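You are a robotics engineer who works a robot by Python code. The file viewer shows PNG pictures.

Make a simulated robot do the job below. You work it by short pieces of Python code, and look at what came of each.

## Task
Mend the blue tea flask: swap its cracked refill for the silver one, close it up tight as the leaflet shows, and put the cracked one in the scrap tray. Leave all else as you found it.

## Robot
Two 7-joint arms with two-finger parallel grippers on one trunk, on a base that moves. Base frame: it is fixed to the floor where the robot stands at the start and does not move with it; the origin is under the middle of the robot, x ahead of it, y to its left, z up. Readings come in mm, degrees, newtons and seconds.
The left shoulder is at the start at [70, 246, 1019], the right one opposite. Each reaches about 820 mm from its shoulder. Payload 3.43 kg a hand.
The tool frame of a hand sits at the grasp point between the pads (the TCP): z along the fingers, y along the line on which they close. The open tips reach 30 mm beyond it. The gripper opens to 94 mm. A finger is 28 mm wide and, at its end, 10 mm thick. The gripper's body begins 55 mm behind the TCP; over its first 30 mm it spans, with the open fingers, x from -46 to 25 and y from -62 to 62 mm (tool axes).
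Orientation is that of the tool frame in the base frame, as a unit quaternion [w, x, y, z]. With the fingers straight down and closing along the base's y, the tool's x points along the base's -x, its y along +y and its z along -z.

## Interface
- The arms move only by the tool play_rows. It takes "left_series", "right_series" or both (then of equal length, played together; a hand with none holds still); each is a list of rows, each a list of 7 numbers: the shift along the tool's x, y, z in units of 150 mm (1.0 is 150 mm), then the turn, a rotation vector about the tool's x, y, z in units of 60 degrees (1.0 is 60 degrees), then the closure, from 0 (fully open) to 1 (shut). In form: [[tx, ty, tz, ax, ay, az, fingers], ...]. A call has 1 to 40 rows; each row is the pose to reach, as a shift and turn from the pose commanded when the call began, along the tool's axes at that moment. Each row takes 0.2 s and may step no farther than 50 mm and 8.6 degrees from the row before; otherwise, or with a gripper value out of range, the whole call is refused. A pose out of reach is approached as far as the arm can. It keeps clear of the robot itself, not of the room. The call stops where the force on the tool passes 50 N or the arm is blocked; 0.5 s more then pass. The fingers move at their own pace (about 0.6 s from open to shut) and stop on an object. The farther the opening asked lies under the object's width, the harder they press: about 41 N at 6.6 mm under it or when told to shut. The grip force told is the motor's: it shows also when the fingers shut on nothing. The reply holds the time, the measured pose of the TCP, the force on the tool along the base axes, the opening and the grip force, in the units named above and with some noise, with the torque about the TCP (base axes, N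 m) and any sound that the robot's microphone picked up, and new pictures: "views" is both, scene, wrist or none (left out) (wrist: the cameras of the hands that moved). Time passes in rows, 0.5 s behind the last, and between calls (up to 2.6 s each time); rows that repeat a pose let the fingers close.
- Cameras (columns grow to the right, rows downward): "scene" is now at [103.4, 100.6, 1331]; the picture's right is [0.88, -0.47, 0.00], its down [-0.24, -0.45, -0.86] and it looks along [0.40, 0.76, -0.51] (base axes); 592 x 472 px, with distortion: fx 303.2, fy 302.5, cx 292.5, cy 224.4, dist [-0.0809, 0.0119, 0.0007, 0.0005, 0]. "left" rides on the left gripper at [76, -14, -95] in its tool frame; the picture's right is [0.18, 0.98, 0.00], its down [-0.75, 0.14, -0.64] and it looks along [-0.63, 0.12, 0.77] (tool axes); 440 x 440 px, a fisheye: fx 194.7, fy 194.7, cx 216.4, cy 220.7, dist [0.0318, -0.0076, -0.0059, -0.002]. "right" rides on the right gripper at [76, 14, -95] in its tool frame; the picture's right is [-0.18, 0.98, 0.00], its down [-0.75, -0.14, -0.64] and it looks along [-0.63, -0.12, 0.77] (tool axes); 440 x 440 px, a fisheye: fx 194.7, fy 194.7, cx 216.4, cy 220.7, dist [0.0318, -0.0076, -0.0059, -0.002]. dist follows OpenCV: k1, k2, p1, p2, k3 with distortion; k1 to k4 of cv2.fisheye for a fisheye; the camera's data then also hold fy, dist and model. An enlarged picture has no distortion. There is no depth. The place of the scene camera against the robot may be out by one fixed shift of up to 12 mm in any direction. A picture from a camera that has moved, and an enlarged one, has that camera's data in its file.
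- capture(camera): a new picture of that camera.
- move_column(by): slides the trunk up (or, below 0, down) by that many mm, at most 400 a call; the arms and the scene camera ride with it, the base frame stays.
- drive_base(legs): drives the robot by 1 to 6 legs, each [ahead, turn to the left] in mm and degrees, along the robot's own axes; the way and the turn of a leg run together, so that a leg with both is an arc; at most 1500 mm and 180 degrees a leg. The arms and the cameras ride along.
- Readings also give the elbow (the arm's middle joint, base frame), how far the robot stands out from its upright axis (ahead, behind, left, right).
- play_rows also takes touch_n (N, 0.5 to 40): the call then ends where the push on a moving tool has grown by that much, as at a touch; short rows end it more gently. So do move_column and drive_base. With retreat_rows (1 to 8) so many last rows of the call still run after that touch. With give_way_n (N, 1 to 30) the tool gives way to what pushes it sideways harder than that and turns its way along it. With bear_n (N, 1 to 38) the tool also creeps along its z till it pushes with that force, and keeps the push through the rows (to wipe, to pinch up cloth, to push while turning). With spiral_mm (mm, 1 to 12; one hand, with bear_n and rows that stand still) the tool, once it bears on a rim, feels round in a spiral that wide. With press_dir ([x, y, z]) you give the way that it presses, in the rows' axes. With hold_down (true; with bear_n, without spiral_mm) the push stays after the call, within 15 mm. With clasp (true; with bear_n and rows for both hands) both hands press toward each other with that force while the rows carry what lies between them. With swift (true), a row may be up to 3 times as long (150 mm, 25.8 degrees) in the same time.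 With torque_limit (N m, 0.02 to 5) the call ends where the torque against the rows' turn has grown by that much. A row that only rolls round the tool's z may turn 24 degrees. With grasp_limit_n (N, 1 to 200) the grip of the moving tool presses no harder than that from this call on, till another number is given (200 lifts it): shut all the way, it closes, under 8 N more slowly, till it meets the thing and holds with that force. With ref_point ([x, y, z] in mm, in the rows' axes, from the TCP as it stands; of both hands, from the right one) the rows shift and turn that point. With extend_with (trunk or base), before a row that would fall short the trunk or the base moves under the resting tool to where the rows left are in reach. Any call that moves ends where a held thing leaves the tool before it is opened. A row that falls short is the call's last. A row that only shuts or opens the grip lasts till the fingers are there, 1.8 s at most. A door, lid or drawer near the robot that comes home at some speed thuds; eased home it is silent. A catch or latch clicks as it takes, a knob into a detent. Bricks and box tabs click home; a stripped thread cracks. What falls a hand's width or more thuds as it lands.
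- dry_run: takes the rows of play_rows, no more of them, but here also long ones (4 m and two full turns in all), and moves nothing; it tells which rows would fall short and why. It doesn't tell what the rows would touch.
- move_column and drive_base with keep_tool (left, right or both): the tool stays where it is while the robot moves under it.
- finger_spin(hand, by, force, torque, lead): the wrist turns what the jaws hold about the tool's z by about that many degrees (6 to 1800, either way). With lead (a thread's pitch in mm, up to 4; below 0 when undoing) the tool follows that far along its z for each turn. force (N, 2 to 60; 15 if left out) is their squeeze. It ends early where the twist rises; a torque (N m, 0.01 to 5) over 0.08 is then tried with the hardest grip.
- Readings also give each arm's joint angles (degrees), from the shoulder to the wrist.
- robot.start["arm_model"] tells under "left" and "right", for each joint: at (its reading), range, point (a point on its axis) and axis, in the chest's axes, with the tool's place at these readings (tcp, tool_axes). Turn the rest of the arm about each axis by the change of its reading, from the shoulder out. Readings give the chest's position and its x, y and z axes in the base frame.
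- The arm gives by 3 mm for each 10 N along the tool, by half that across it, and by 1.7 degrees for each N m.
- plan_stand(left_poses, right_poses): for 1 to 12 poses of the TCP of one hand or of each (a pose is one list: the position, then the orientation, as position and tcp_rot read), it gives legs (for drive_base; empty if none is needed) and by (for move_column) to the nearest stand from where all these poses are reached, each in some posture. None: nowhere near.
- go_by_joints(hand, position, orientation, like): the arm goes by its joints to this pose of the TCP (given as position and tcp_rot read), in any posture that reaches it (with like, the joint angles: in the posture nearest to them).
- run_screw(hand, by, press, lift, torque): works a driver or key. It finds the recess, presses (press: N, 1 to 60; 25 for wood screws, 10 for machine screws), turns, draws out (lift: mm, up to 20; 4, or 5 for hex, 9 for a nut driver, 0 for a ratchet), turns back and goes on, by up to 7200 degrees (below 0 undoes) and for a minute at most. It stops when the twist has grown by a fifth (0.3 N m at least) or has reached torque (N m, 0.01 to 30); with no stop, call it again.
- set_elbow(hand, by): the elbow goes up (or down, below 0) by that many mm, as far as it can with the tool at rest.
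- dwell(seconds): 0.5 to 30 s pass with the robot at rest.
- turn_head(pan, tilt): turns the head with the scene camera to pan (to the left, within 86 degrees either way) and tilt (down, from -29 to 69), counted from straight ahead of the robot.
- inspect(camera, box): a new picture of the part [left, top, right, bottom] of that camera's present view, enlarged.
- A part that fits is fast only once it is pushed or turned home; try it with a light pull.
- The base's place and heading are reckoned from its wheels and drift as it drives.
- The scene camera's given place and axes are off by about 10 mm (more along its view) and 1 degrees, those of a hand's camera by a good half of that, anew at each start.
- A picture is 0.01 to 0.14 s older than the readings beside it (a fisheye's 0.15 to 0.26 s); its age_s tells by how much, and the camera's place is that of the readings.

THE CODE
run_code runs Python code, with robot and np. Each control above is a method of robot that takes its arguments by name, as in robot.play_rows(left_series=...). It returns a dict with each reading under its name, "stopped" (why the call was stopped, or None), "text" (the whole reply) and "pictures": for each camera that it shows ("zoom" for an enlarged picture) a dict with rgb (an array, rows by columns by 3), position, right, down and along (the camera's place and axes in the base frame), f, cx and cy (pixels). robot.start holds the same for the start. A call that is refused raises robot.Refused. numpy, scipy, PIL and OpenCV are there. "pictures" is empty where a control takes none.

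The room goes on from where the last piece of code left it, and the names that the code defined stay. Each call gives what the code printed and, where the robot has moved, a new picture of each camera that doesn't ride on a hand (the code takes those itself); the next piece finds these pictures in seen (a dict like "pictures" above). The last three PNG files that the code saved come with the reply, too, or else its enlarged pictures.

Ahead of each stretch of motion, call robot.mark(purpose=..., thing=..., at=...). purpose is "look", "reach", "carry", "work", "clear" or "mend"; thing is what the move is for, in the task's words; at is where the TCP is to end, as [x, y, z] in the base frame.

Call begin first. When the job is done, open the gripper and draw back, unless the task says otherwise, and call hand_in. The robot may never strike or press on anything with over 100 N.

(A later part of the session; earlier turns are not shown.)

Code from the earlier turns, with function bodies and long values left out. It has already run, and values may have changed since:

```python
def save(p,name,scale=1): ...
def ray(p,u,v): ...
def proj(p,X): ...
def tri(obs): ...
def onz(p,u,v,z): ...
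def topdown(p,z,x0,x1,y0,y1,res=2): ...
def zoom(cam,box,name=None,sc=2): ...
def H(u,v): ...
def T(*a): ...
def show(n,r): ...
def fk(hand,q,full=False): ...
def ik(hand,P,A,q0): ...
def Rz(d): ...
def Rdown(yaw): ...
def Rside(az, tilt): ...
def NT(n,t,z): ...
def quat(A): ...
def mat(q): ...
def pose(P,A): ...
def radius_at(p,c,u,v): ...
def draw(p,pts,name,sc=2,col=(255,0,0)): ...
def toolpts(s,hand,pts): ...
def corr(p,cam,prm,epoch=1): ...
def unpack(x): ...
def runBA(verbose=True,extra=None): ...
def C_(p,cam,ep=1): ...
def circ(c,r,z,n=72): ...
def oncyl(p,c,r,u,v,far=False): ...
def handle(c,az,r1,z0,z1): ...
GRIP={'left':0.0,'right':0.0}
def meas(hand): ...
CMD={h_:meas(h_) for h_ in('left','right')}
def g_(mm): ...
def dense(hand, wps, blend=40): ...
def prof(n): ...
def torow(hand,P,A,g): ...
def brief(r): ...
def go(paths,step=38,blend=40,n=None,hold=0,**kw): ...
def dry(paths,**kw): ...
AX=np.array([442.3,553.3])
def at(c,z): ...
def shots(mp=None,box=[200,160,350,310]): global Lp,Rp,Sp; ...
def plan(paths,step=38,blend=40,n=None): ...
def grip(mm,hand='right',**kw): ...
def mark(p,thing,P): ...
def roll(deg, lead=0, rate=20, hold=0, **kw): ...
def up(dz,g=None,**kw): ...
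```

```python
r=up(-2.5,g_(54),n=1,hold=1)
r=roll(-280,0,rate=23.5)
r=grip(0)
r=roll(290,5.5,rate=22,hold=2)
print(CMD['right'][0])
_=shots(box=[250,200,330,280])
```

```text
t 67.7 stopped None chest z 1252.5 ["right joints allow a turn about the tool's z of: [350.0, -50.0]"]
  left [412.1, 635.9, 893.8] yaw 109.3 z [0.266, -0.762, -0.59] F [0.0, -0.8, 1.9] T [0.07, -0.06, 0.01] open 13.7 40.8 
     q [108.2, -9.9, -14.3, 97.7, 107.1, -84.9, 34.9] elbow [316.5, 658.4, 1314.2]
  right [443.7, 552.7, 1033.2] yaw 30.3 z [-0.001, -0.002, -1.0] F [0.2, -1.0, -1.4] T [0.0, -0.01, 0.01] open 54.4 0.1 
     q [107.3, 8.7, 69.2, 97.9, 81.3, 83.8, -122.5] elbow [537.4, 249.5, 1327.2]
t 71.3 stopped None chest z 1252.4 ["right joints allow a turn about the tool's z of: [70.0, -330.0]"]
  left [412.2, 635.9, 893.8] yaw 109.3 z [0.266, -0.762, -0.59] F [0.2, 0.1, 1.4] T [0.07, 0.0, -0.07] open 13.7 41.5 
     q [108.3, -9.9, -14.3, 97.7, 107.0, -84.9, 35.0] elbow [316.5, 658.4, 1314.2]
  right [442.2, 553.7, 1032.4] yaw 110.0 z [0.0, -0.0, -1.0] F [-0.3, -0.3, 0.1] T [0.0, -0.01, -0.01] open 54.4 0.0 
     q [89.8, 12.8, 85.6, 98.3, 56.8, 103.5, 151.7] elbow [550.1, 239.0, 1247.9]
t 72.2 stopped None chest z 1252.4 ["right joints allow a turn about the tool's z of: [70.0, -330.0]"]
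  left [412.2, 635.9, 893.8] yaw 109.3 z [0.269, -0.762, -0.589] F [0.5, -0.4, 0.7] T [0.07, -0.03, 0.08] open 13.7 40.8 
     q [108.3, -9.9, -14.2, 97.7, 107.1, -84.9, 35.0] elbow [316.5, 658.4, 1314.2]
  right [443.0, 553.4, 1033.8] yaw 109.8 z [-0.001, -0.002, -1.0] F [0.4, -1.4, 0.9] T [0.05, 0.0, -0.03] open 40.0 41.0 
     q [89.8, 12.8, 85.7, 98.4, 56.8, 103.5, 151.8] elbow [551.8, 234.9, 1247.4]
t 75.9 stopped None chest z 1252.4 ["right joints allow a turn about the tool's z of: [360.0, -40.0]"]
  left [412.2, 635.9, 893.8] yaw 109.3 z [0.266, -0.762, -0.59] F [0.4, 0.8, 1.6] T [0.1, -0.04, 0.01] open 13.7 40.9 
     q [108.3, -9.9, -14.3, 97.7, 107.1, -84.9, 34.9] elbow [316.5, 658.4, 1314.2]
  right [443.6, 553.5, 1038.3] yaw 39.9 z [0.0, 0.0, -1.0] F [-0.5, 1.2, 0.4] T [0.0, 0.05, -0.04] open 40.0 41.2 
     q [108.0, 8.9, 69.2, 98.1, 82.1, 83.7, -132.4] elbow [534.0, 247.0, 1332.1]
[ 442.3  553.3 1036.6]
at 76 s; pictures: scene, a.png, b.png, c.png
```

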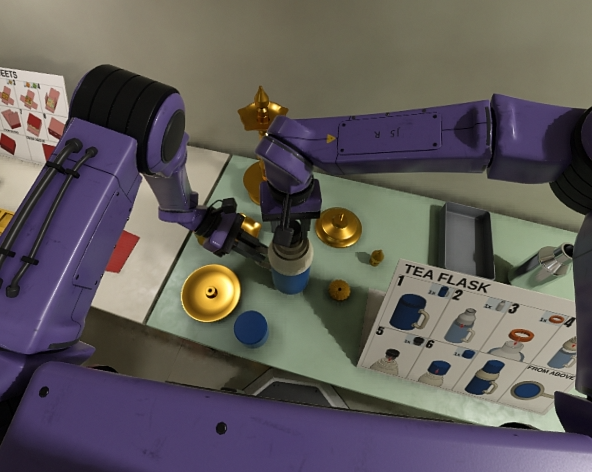

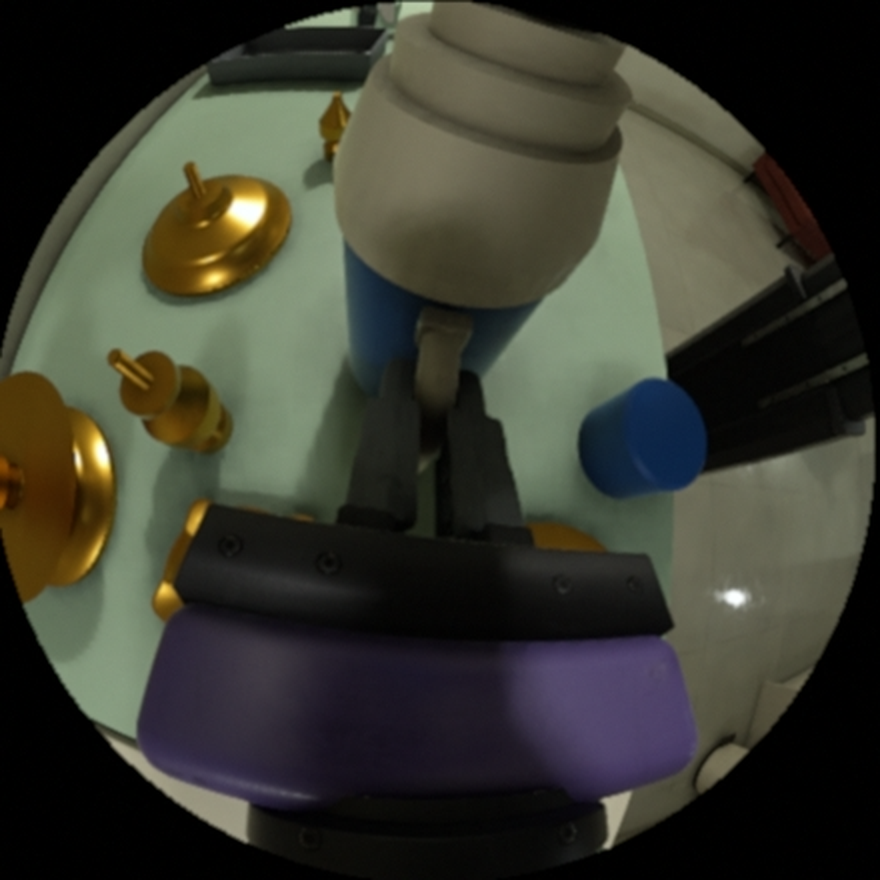

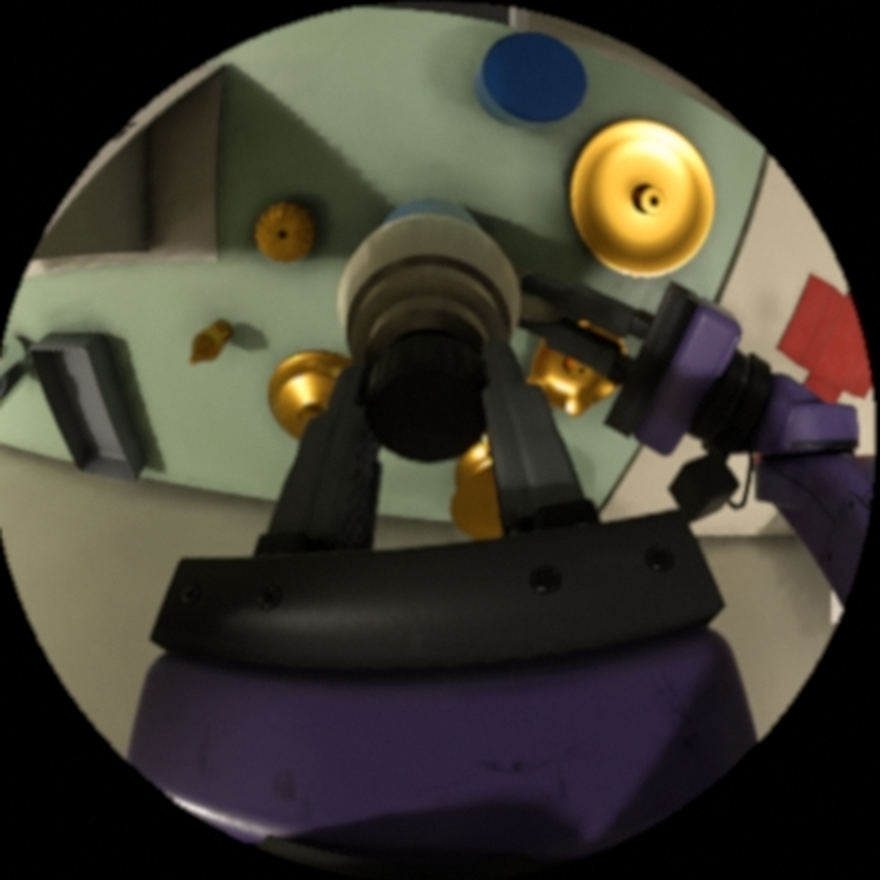

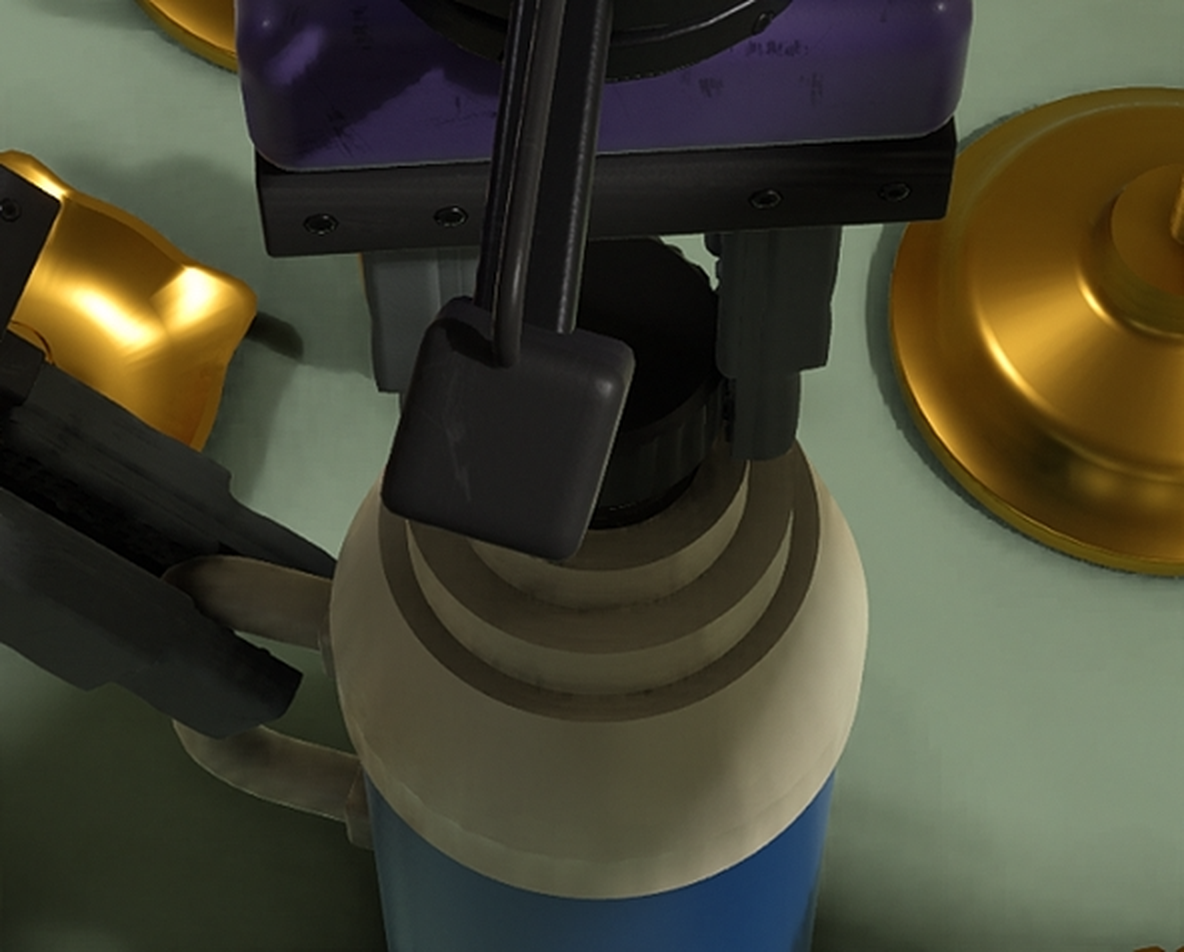

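```python
STP=NT(426,322,0)[:2]
mark('carry','stopper',at(STP,822))
r=up(12,step=4,touch_n=5)
if not r['stopped']:
    paths={'right':[(at(AX,1085),Rdown(36),1),(NT(470,335,1075),Rdown(22),1),(at(STP,930),Rdown(20),1),(at(STP,835),Rdown(20),1)]}
    r=dry(paths,blend=30)
    if 'every row is in reach' in r['text']:
        r=go(paths,blend=30)
        if not r['stopped']:
            r=go({'right':[(at(STP,812),Rdown(20),1)]},step=3,touch_n=3)
_=shots(box=[215,220,365,370])
```

```text
t 77.3 stopped None chest z 1252.4 ["right joints allow a turn about the tool's z of: [360.0, -40.0]"]
  left [412.2, 635.9, 893.8] yaw 109.3 z [0.266, -0.762, -0.59] F [0.2, -0.2, 1.1] T [0.06, -0.04, 0.0] open 13.7 41.2 
     q [108.3, -9.9, -14.3, 97.7, 107.1, -84.9, 34.9] elbow [316.5, 658.4, 1314.2]
  right [443.2, 552.8, 1049.9] yaw 39.8 z [0.001, -0.002, -1.0] F [-1.4, 1.3, -0.3] T [0.02, 0.03, -0.01] open 40.0 41.2 
     q [109.2, 9.2, 70.0, 98.3, 82.8, 84.8, -133.0] elbow [534.1, 243.4, 1337.5]
[14]
every row is in reach
t 80.5 stopped None chest z 1251.5 ["right joints allow a turn about the tool's z of: [350.0, -120.0]"]
  left [412.1, 636.1, 893.8] yaw 109.3 z [0.266, -0.762, -0.59] F [0.5, -0.1, 0.6] T [0.1, -0.01, 0.02] open 13.7 40.7 
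     q [108.2, -9.9, -14.3, 97.6, 107.0, -84.9, 35.0] elbow [316.5, 658.4, 1314.2]
  right [292.1, 446.9, 834.3] yaw 19.8 z [-0.004, -0.001, -1.0] F [-0.2, 0.8, 0.1] T [0.02, 0.0, -0.02] open 40.0 40.6 
     q [87.8, -1.6, 50.7, 114.3, 51.4, 65.3, -66.0] elbow [519.0, 293.2, 1222.8]
t 82.2 stopped stopped in row 6 (right hand): the force on the tool changed by as much as was asked; the commanded pose now lies on the row's line, as far along as the tool got chest z 1251.4 ["right joints allow a turn about the tool's z of: [340.0, -120.0]", "stopped in row 6 (right hand): the force on the tool changed by as much as was asked; the commanded pose now lies on the row's line, as far along as the tool got"]
  left [412.0, 636.1, 893.8] yaw 109.3 z [0.266, -0.762, -0.59] F [-0.8, 0.2, 1.2] T [0.07, -0.03, 0.0] open 13.7 40.6 
     q [108.3, -9.9, -14.3, 97.7, 107.1, -84.9, 35.0] elbow [316.5, 658.4, 1314.2]
  right [291.7, 447.8, 827.6] yaw 19.9 z [-0.007, 0.003, -1.0] F [0.2, 0.3, 1.1] T [-0.01, -0.01, 0.0] open 40.0 41.0 
     q [86.8, -2.1, 50.0, 113.2, 50.8, 64.7, -65.7] elbow [516.9, 295.9, 1215.9]
at 82 s; pictures: scene, a.png, b.png, c.png
```

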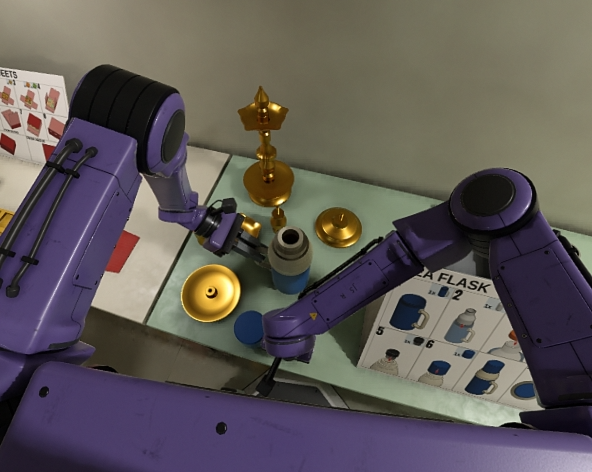

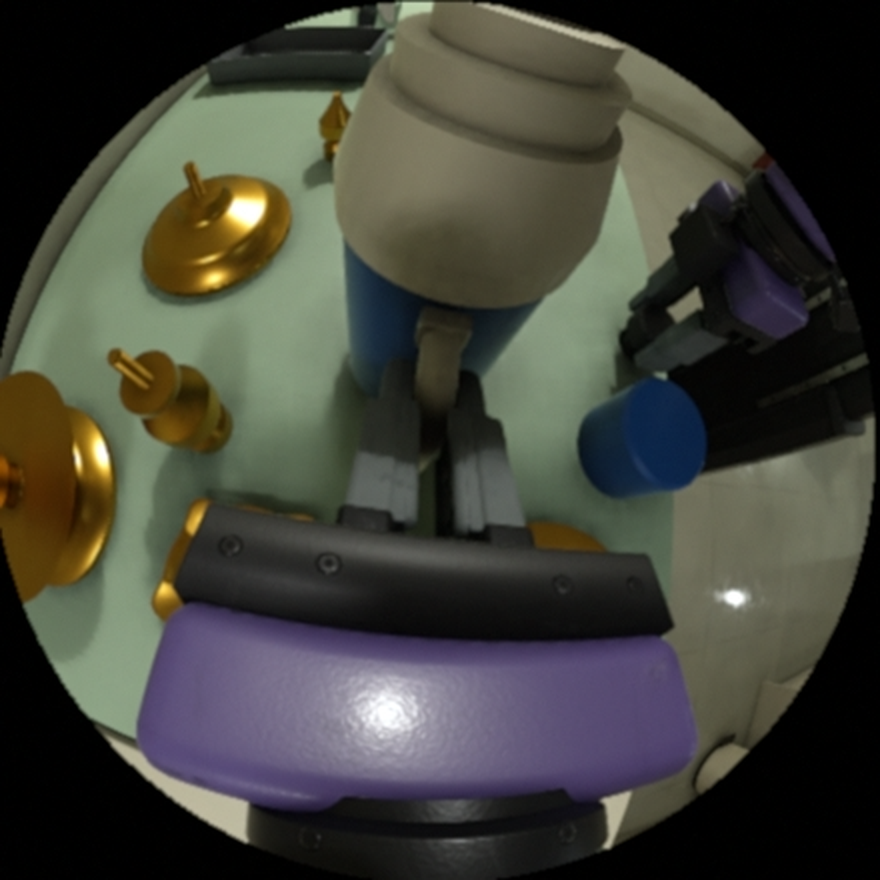

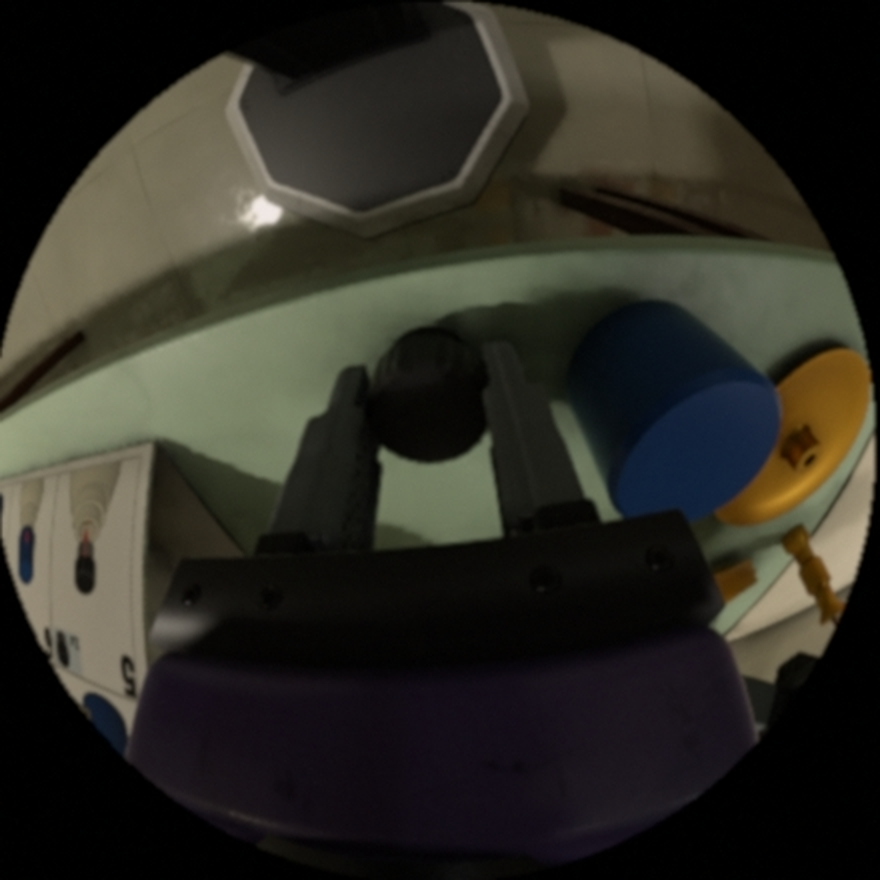

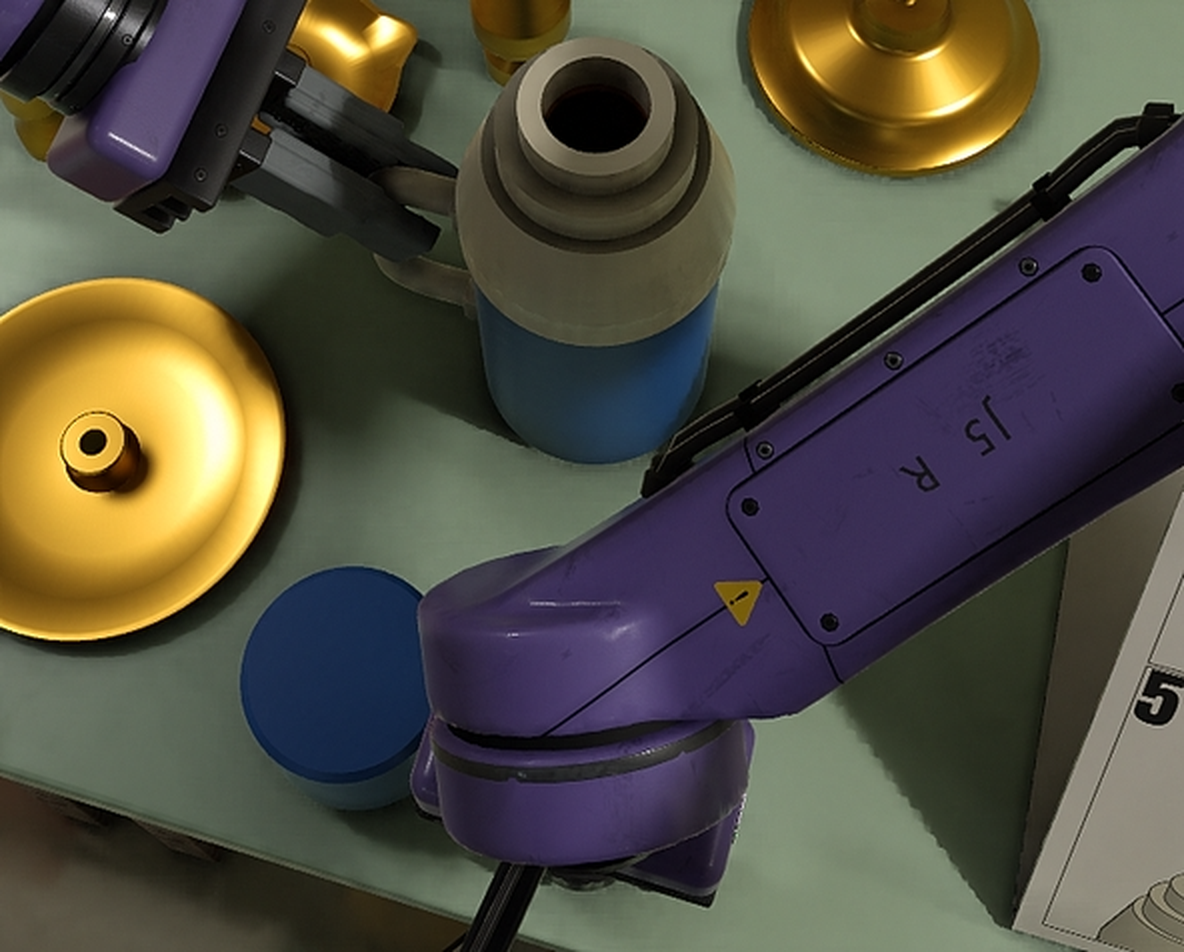

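```python
STPP=CMD['right'][0].copy()
REF_S=zoom('scene',[250,215,330,295]); REF_L=robot.capture(camera='left')['pictures']['left']
mark('clear','stopper',at(STP,880))
r=grip(54)
paths={'right':[(at(STP,890),Rdown(20),g_(56)),(NT(460,335,1065),Rdown(-65),g_(75)),(at(AX,1065),Rdown(-165),g_(82)),(at(AX,1030),Rdown(-200),g_(82))]}
r=dry(paths,blend=30,step=42)
if 'every row is in reach' in r['text']:
    mark('reach','flask shoulder',at(AX,999))
    r=go(paths,blend=30,step=42)
mp=np.vstack([circ(AX,24,993,36),circ(AX,33,978,36),circ(AX,37.5,964,36),circ(AX,48.2,912)])
_=shots(mp,box=[250,200,330,280])
```

```text
t 82.8 stopped None chest z 1251.5 ["right joints allow a turn about the tool's z of: [340.0, -120.0]"]
  left [412.0, 636.1, 893.8] yaw 109.2 z [0.264, -0.762, -0.592] F [0.2, 0.5, 1.0] T [0.05, 0.05, -0.04] open 13.7 41.1 
     q [108.2, -9.9, -14.3, 97.6, 107.0, -84.9, 35.0] elbow [316.5, 658.4, 1314.2]
  right [292.8, 447.1, 827.5] yaw 19.9 z [-0.007, 0.003, -1.0] F [0.3, -0.6, 0.2] T [0.03, -0.01, 0.0] open 54.1 0.0 
     q [86.9, -2.0, 49.9, 113.4, 50.7, 64.7, -65.7] elbow [516.8, 294.0, 1218.0]
[31]
every row is in reach
t 89.4 stopped None chest z 1254.5 ["right joints allow a turn about the tool's z of: [120.0, -280.0]"]
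  left [412.0, 636.2, 893.8] yaw 109.2 z [0.264, -0.762, -0.592] F [0.0, 0.3, 0.0] T [0.08, 0.07, -0.06] open 13.7 40.9 
     q [108.0, -9.9, -14.3, 97.5, 107.1, -84.9, 34.9] elbow [316.5, 658.4, 1314.2]
  right [440.9, 553.5, 1030.4] yaw 160.1 z [0.001, -0.004, -1.0] F [0.1, -0.3, -0.3] T [-0.01, -0.01, 0.01] open 81.0 0.0 
     q [87.6, 12.5, 87.4, 98.0, 53.6, 106.0, 100.5] elbow [550.0, 236.3, 1240.7]
at 89 s; pictures: scene, a.png, b.png, c.png
```

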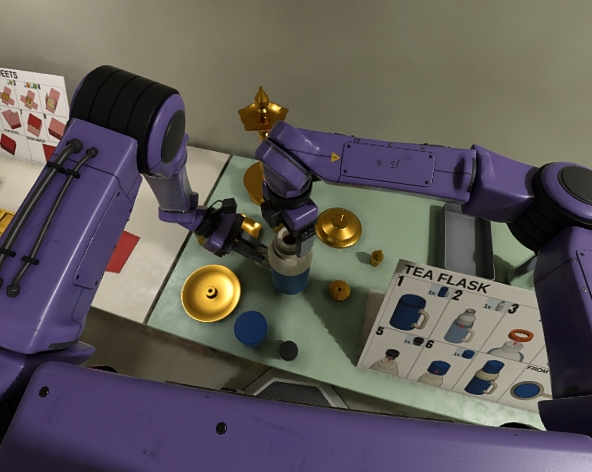

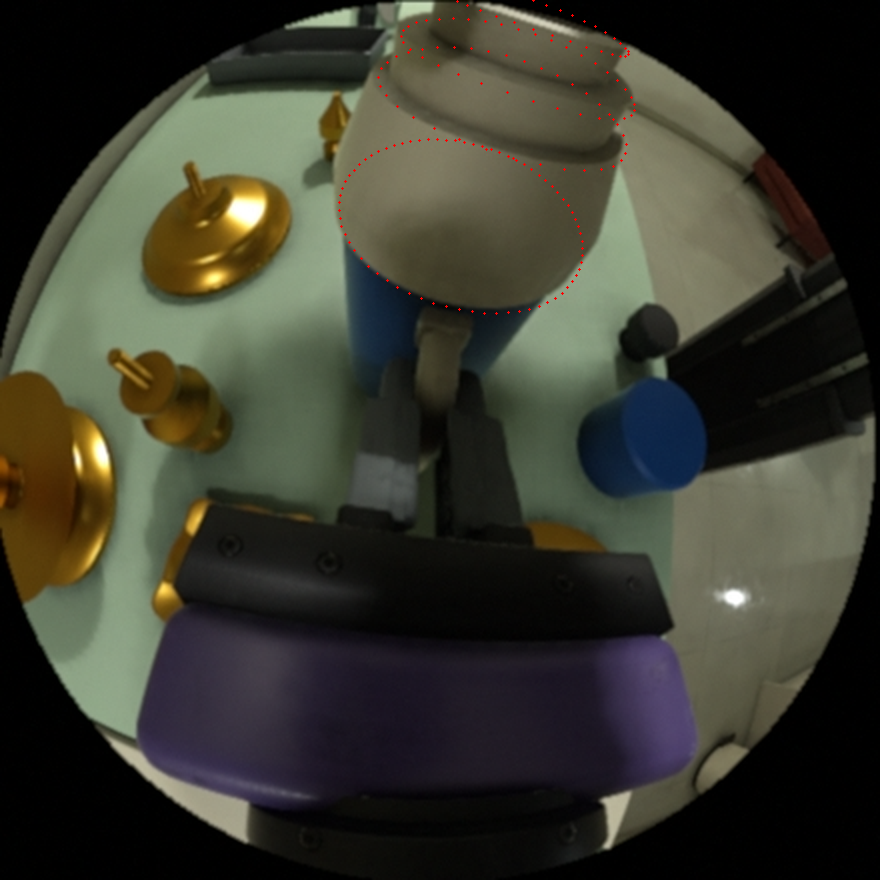

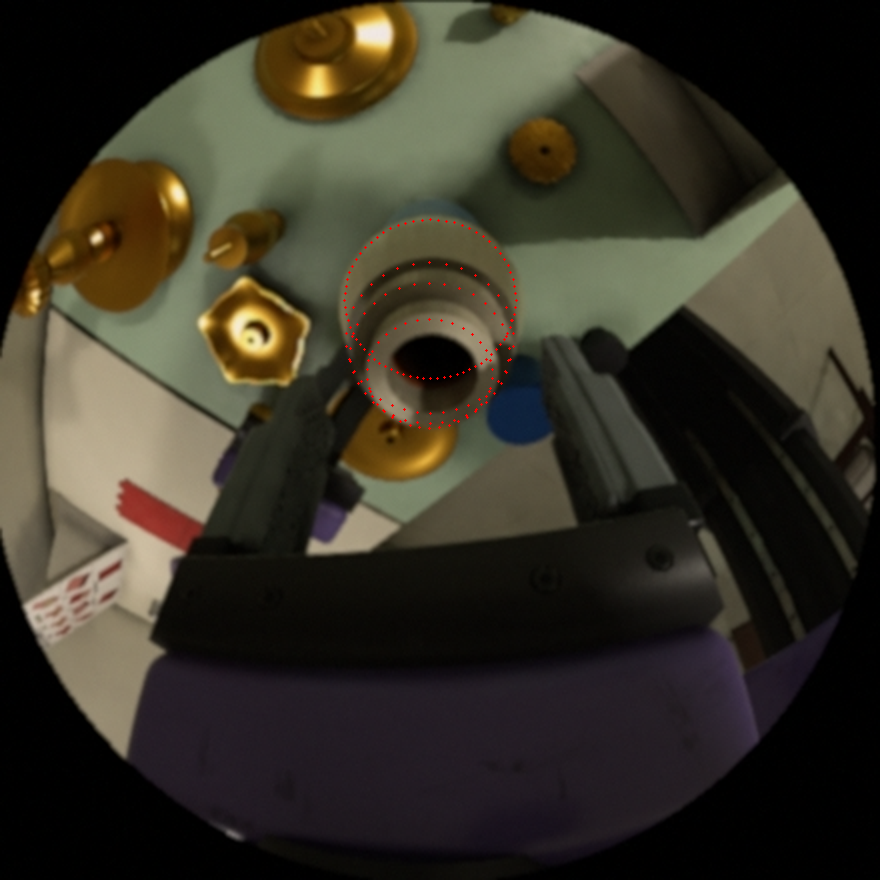

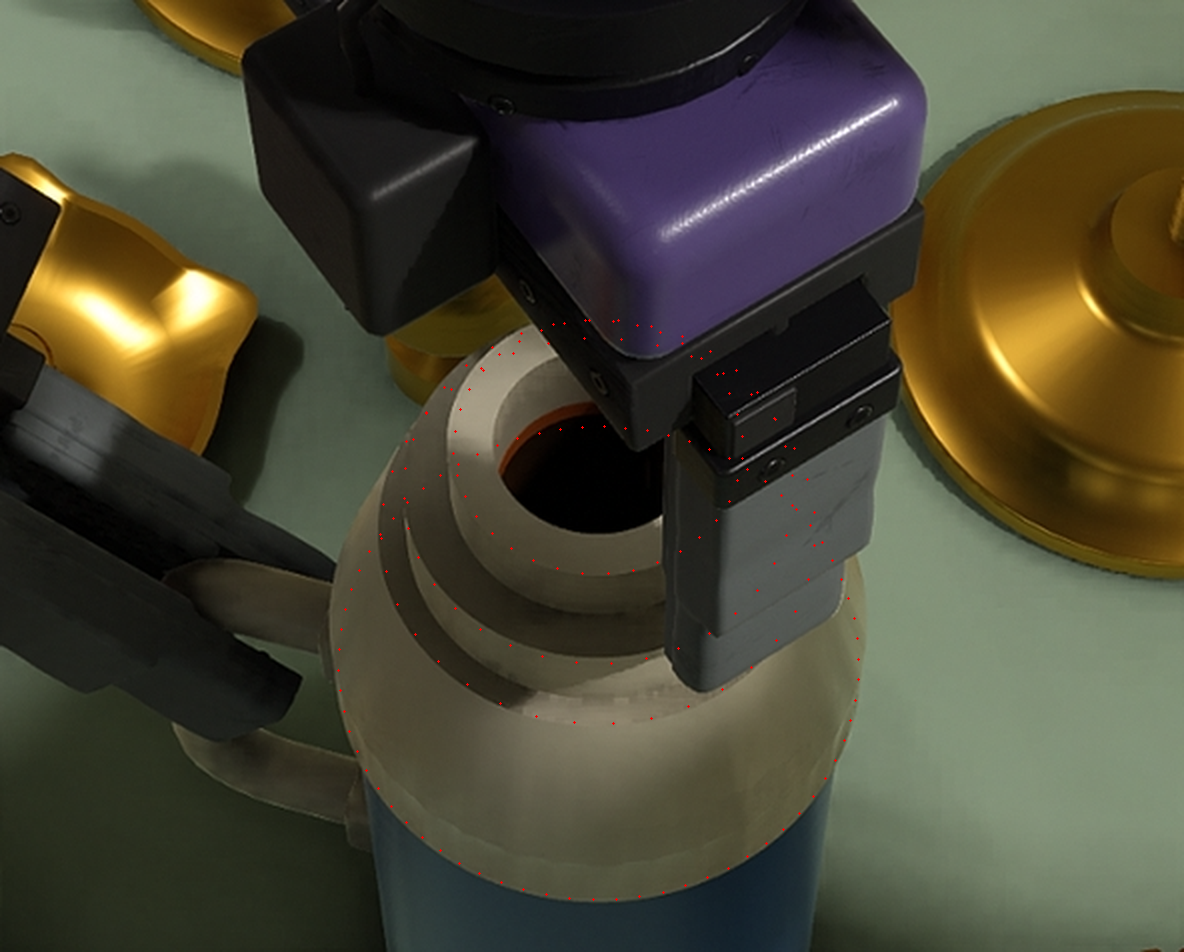

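```python
AX=np.array([443.2,553.2])
r=go({'right':[(at(AX,999),Rdown(-250),g_(80))]})
r=grip(0)
mark('work','unscrew the flask shoulder',at(AX,1002))
r=roll(60,3,rate=8,hold=2,torque_limit=2.0)
_=shots()
```

```text
t 91.9 stopped None chest z 1251.7 ["right joints allow a turn about the tool's z of: [80.0, -330.0]"]
  left [412.0, 636.2, 893.8] yaw 109.2 z [0.264, -0.762, -0.592] F [0.0, 0.1, 0.7] T [0.07, -0.03, 0.02] open 13.7 41.4 
     q [108.2, -9.9, -14.3, 97.6, 107.0, -84.9, 35.0] elbow [316.5, 658.4, 1314.2]
  right [442.6, 552.8, 1000.2] yaw 110.2 z [0.005, -0.006, -1.0] F [-0.6, 0.0, 0.0] T [-0.01, 0.0, -0.01] open 81.0 0.0 
     q [78.1, 12.5, 91.7, 97.2, 42.4, 110.8, 146.8] elbow [547.5, 233.5, 1192.8]
t 92.8 stopped None chest z 1251.7 ["right joints allow a turn about the tool's z of: [80.0, -330.0]"]
  left [412.2, 636.3, 893.8] yaw 109.5 z [0.271, -0.761, -0.59] F [0.8, 1.1, 1.3] T [-0.02, -0.04, 0.13] open 13.7 41.4 
     q [108.2, -9.9, -14.3, 97.6, 107.1, -84.9, 35.0] elbow [316.5, 658.4, 1314.2]
  right [442.2, 552.7, 1000.3] yaw 110.4 z [0.008, -0.003, -1.0] F [-0.4, -1.1, 0.9] T [0.04, 0.01, -0.06] open 65.0 41.0 
     q [78.1, 12.5, 91.6, 97.4, 42.1, 110.7, 147.0] elbow [547.5, 233.5, 1192.8]
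t 95.5 stopped None chest z 1251.7 ["right joints allow a turn about the tool's z of: [140.0, -270.0]"]
  left [412.1, 636.4, 893.7] yaw 109.6 z [0.269, -0.762, -0.589] F [1.0, 1.9, 0.0] T [-0.16, -0.14, 0.07] open 13.7 41.5 
     q [108.1, -9.7, -14.2, 97.5, 107.1, -85.0, 35.1] elbow [313.3, 660.3, 1316.5]
  right [443.0, 552.5, 1000.2] yaw 170.0 z [0.006, 0.003, -1.0] F [0.0, -2.0, 1.1] T [0.25, 0.11, 0.0] open 65.0 40.9 
     q [85.4, 12.5, 84.8, 97.8, 52.5, 102.0, 92.5] elbow [548.9, 238.8, 1227.4]
at 96 s; pictures: scene, a.png, b.png, c.png
```

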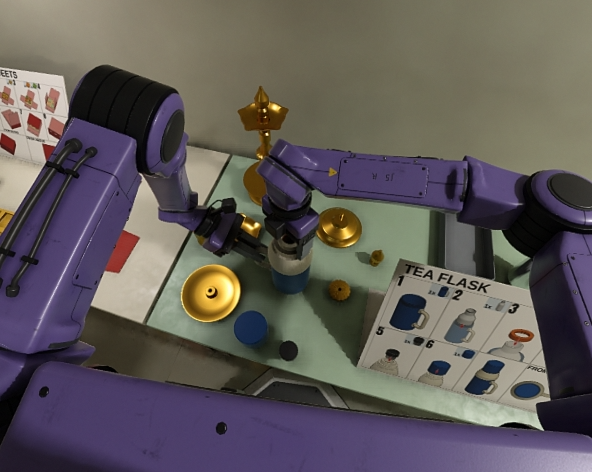

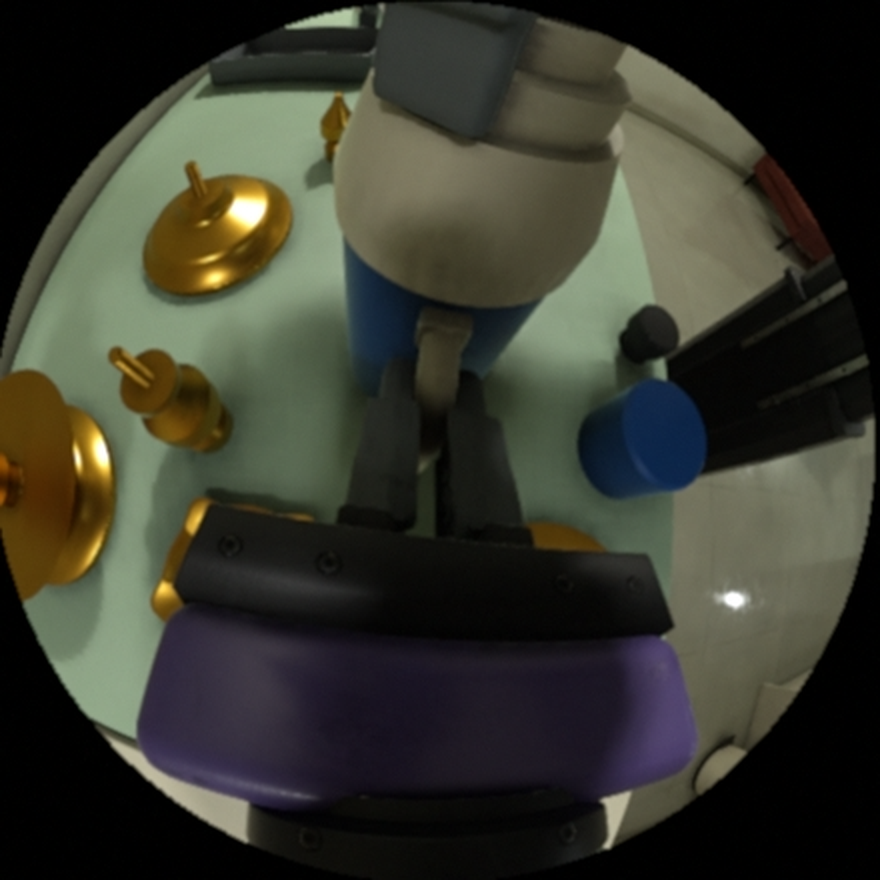

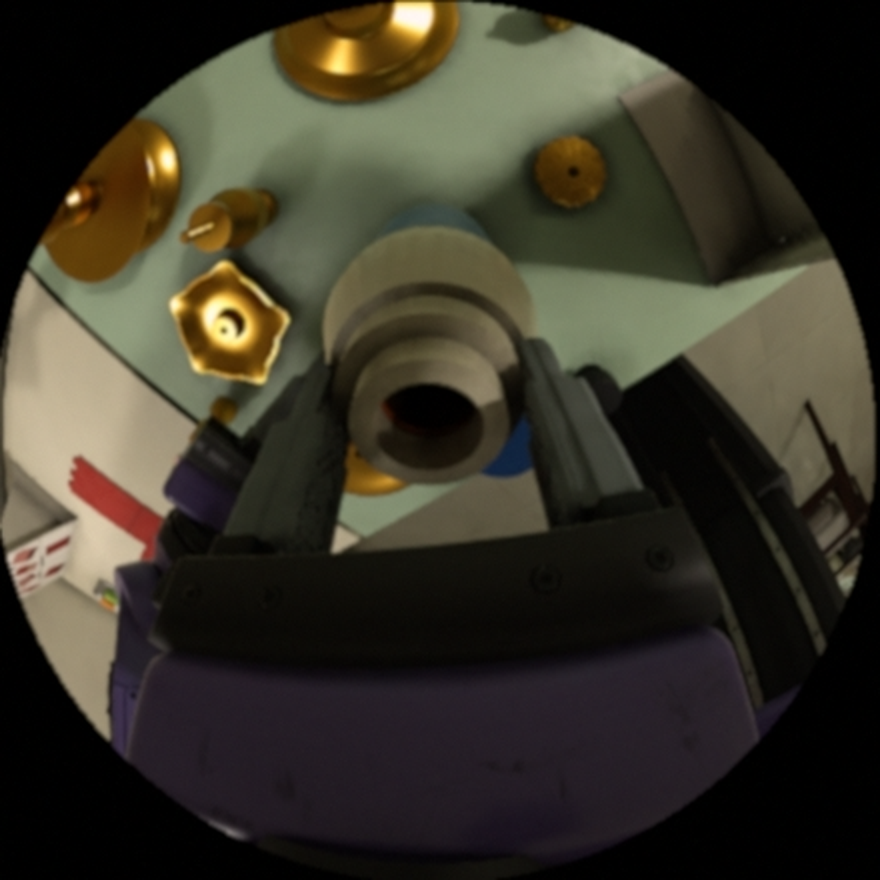

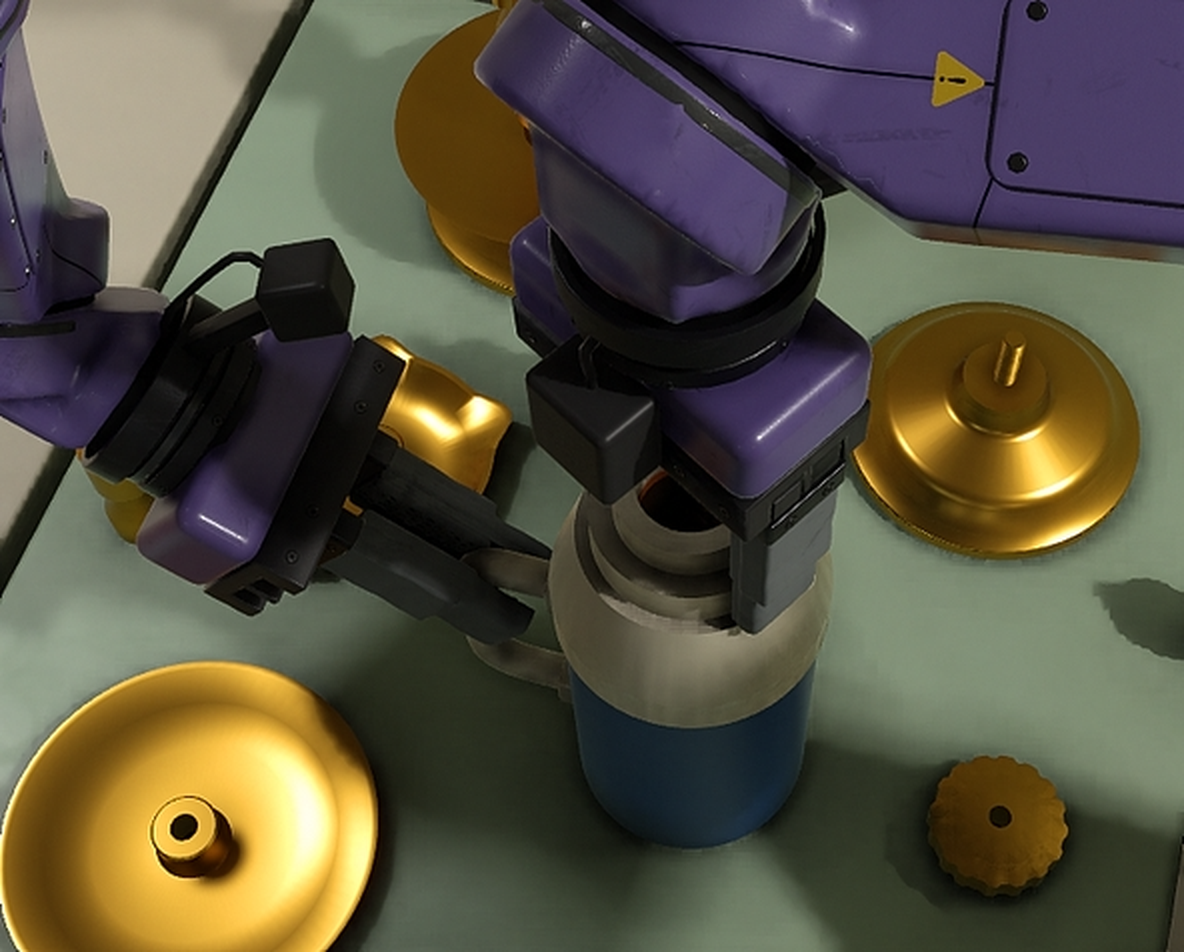

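```python
r=roll(250,6,rate=22,hold=2); tot=310
print(CMD['right'][0])
if r['right_contact_force'][2]<-2.5 and not r['stopped']:
    r=up(-2,g_(80),n=1,hold=1)
    r=roll(-310,0,rate=23.5)
    r=grip(0)
    r=roll(300,5.8,rate=22,hold=2); tot+=300
    print(CMD['right'][0])
_=shots()
```

```text
t 98.8 stopped None chest z 1251.3 ["right joints allow a turn about the tool's z of: [360.0, -20.0]"]
  left [412.6, 636.2, 893.7] yaw 109.6 z [0.271, -0.763, -0.588] F [0.0, 0.0, 1.2] T [0.01, -0.04, 0.11] open 13.4 41.0 
     q [108.3, -9.8, -14.2, 97.7, 107.2, -84.9, 35.0] elbow [311.9, 660.0, 1313.3]
  right [443.3, 553.1, 1003.7] yaw 60.3 z [0.007, -0.005, -1.0] F [-0.6, -0.7, -5.2] T [-0.12, 0.11, -0.01] open 65.0 41.2 
     q [104.0, 7.9, 67.5, 97.4, 78.4, 81.5, -150.4] elbow [538.5, 253.7, 1314.9]
[ 443.2  553.2 1003.7]
t 99.4 stopped None chest z 1251.5 ["right joints allow a turn about the tool's z of: [360.0, -20.0]"]
  left [412.6, 636.0, 893.8] yaw 109.4 z [0.269, -0.76, -0.591] F [1.2, 0.6, 0.5] T [0.07, 0.01, 0.1] open 13.4 40.9 
     q [108.3, -9.9, -14.2, 97.7, 107.1, -84.9, 35.0] elbow [311.9, 660.0, 1313.3]
  right [443.8, 553.3, 1004.1] yaw 60.3 z [0.007, -0.005, -1.0] F [0.1, 0.1, -0.2] T [0.02, -0.01, 0.01] open 80.2 0.0 
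     q [103.9, 7.8, 67.5, 97.2, 78.5, 81.5, -150.6] elbow [536.1, 253.3, 1315.2]
t 102.9 stopped None chest z 1251.7 ["right joints allow a turn about the tool's z of: [80.0, -330.0]"]
  left [412.4, 636.0, 893.8] yaw 109.4 z [0.265, -0.761, -0.592] F [1.0, -0.3, 1.1] T [0.02, 0.0, 0.08] open 13.4 40.6 
     q [108.2, -9.9, -14.3, 97.6, 107.1, -84.9, 35.0] elbow [311.9, 660.0, 1313.3]
  right [443.1, 553.5, 1003.7] yaw 110.1 z [0.004, -0.005, -1.0] F [0.6, -0.2, -0.2] T [0.01, -0.02, 0.01] open 80.2 0.1 
     q [78.7, 12.5, 91.5, 97.2, 43.1, 110.6, 147.3] elbow [545.3, 234.7, 1199.5]
t 103.9 stopped None chest z 1251.7 ["right joints allow a turn about the tool's z of: [80.0, -330.0]"]
  left [412.4, 636.0, 893.8] yaw 109.4 z [0.265, -0.761, -0.592] F [1.3, 0.3, 0.3] T [0.06, 0.02, 0.07] open 13.5 41.2 
     q [108.2, -9.9, -14.2, 97.6, 107.1, -84.9, 35.0] elbow [311.9, 660.0, 1313.3]
  right [441.4, 553.5, 1002.5] yaw 110.1 z [0.004, -0.005, -1.0] F [-1.1, 0.2, -0.1] T [0.0, -0.01, -0.02] open 64.6 41.3 
     q [78.7, 12.5, 91.5, 97.2, 43.1, 110.5, 147.3] elbow [545.3, 234.7, 1199.5]
t 107.8 stopped None chest z 1251.7 ["right joints allow a turn about the tool's z of: [360.0, -30.0]"]
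  left [412.3, 636.0, 893.7] yaw 109.1 z [0.267, -0.765, -0.586] F [-1.9, -0.1, 0.7] T [-0.13, -0.15, -0.04] open 13.4 41.0 
     q [108.1, -9.7, -14.2, 97.5, 107.1, -85.1, 34.9] elbow [313.2, 659.6, 1314.6]
  right [443.3, 553.8, 1006.7] yaw 50.1 z [0.005, -0.006, -1.0] F [0.7, 0.7, -5.3] T [-0.02, 0.01, -0.01] open 64.6 40.4 
     q [104.4, 7.7, 67.5, 97.3, 79.0, 81.6, -140.7] elbow [537.2, 254.2, 1316.0]
[ 443.2  553.2 1006.5]
at 108 s; pictures: scene, a.png, b.png, c.png
```

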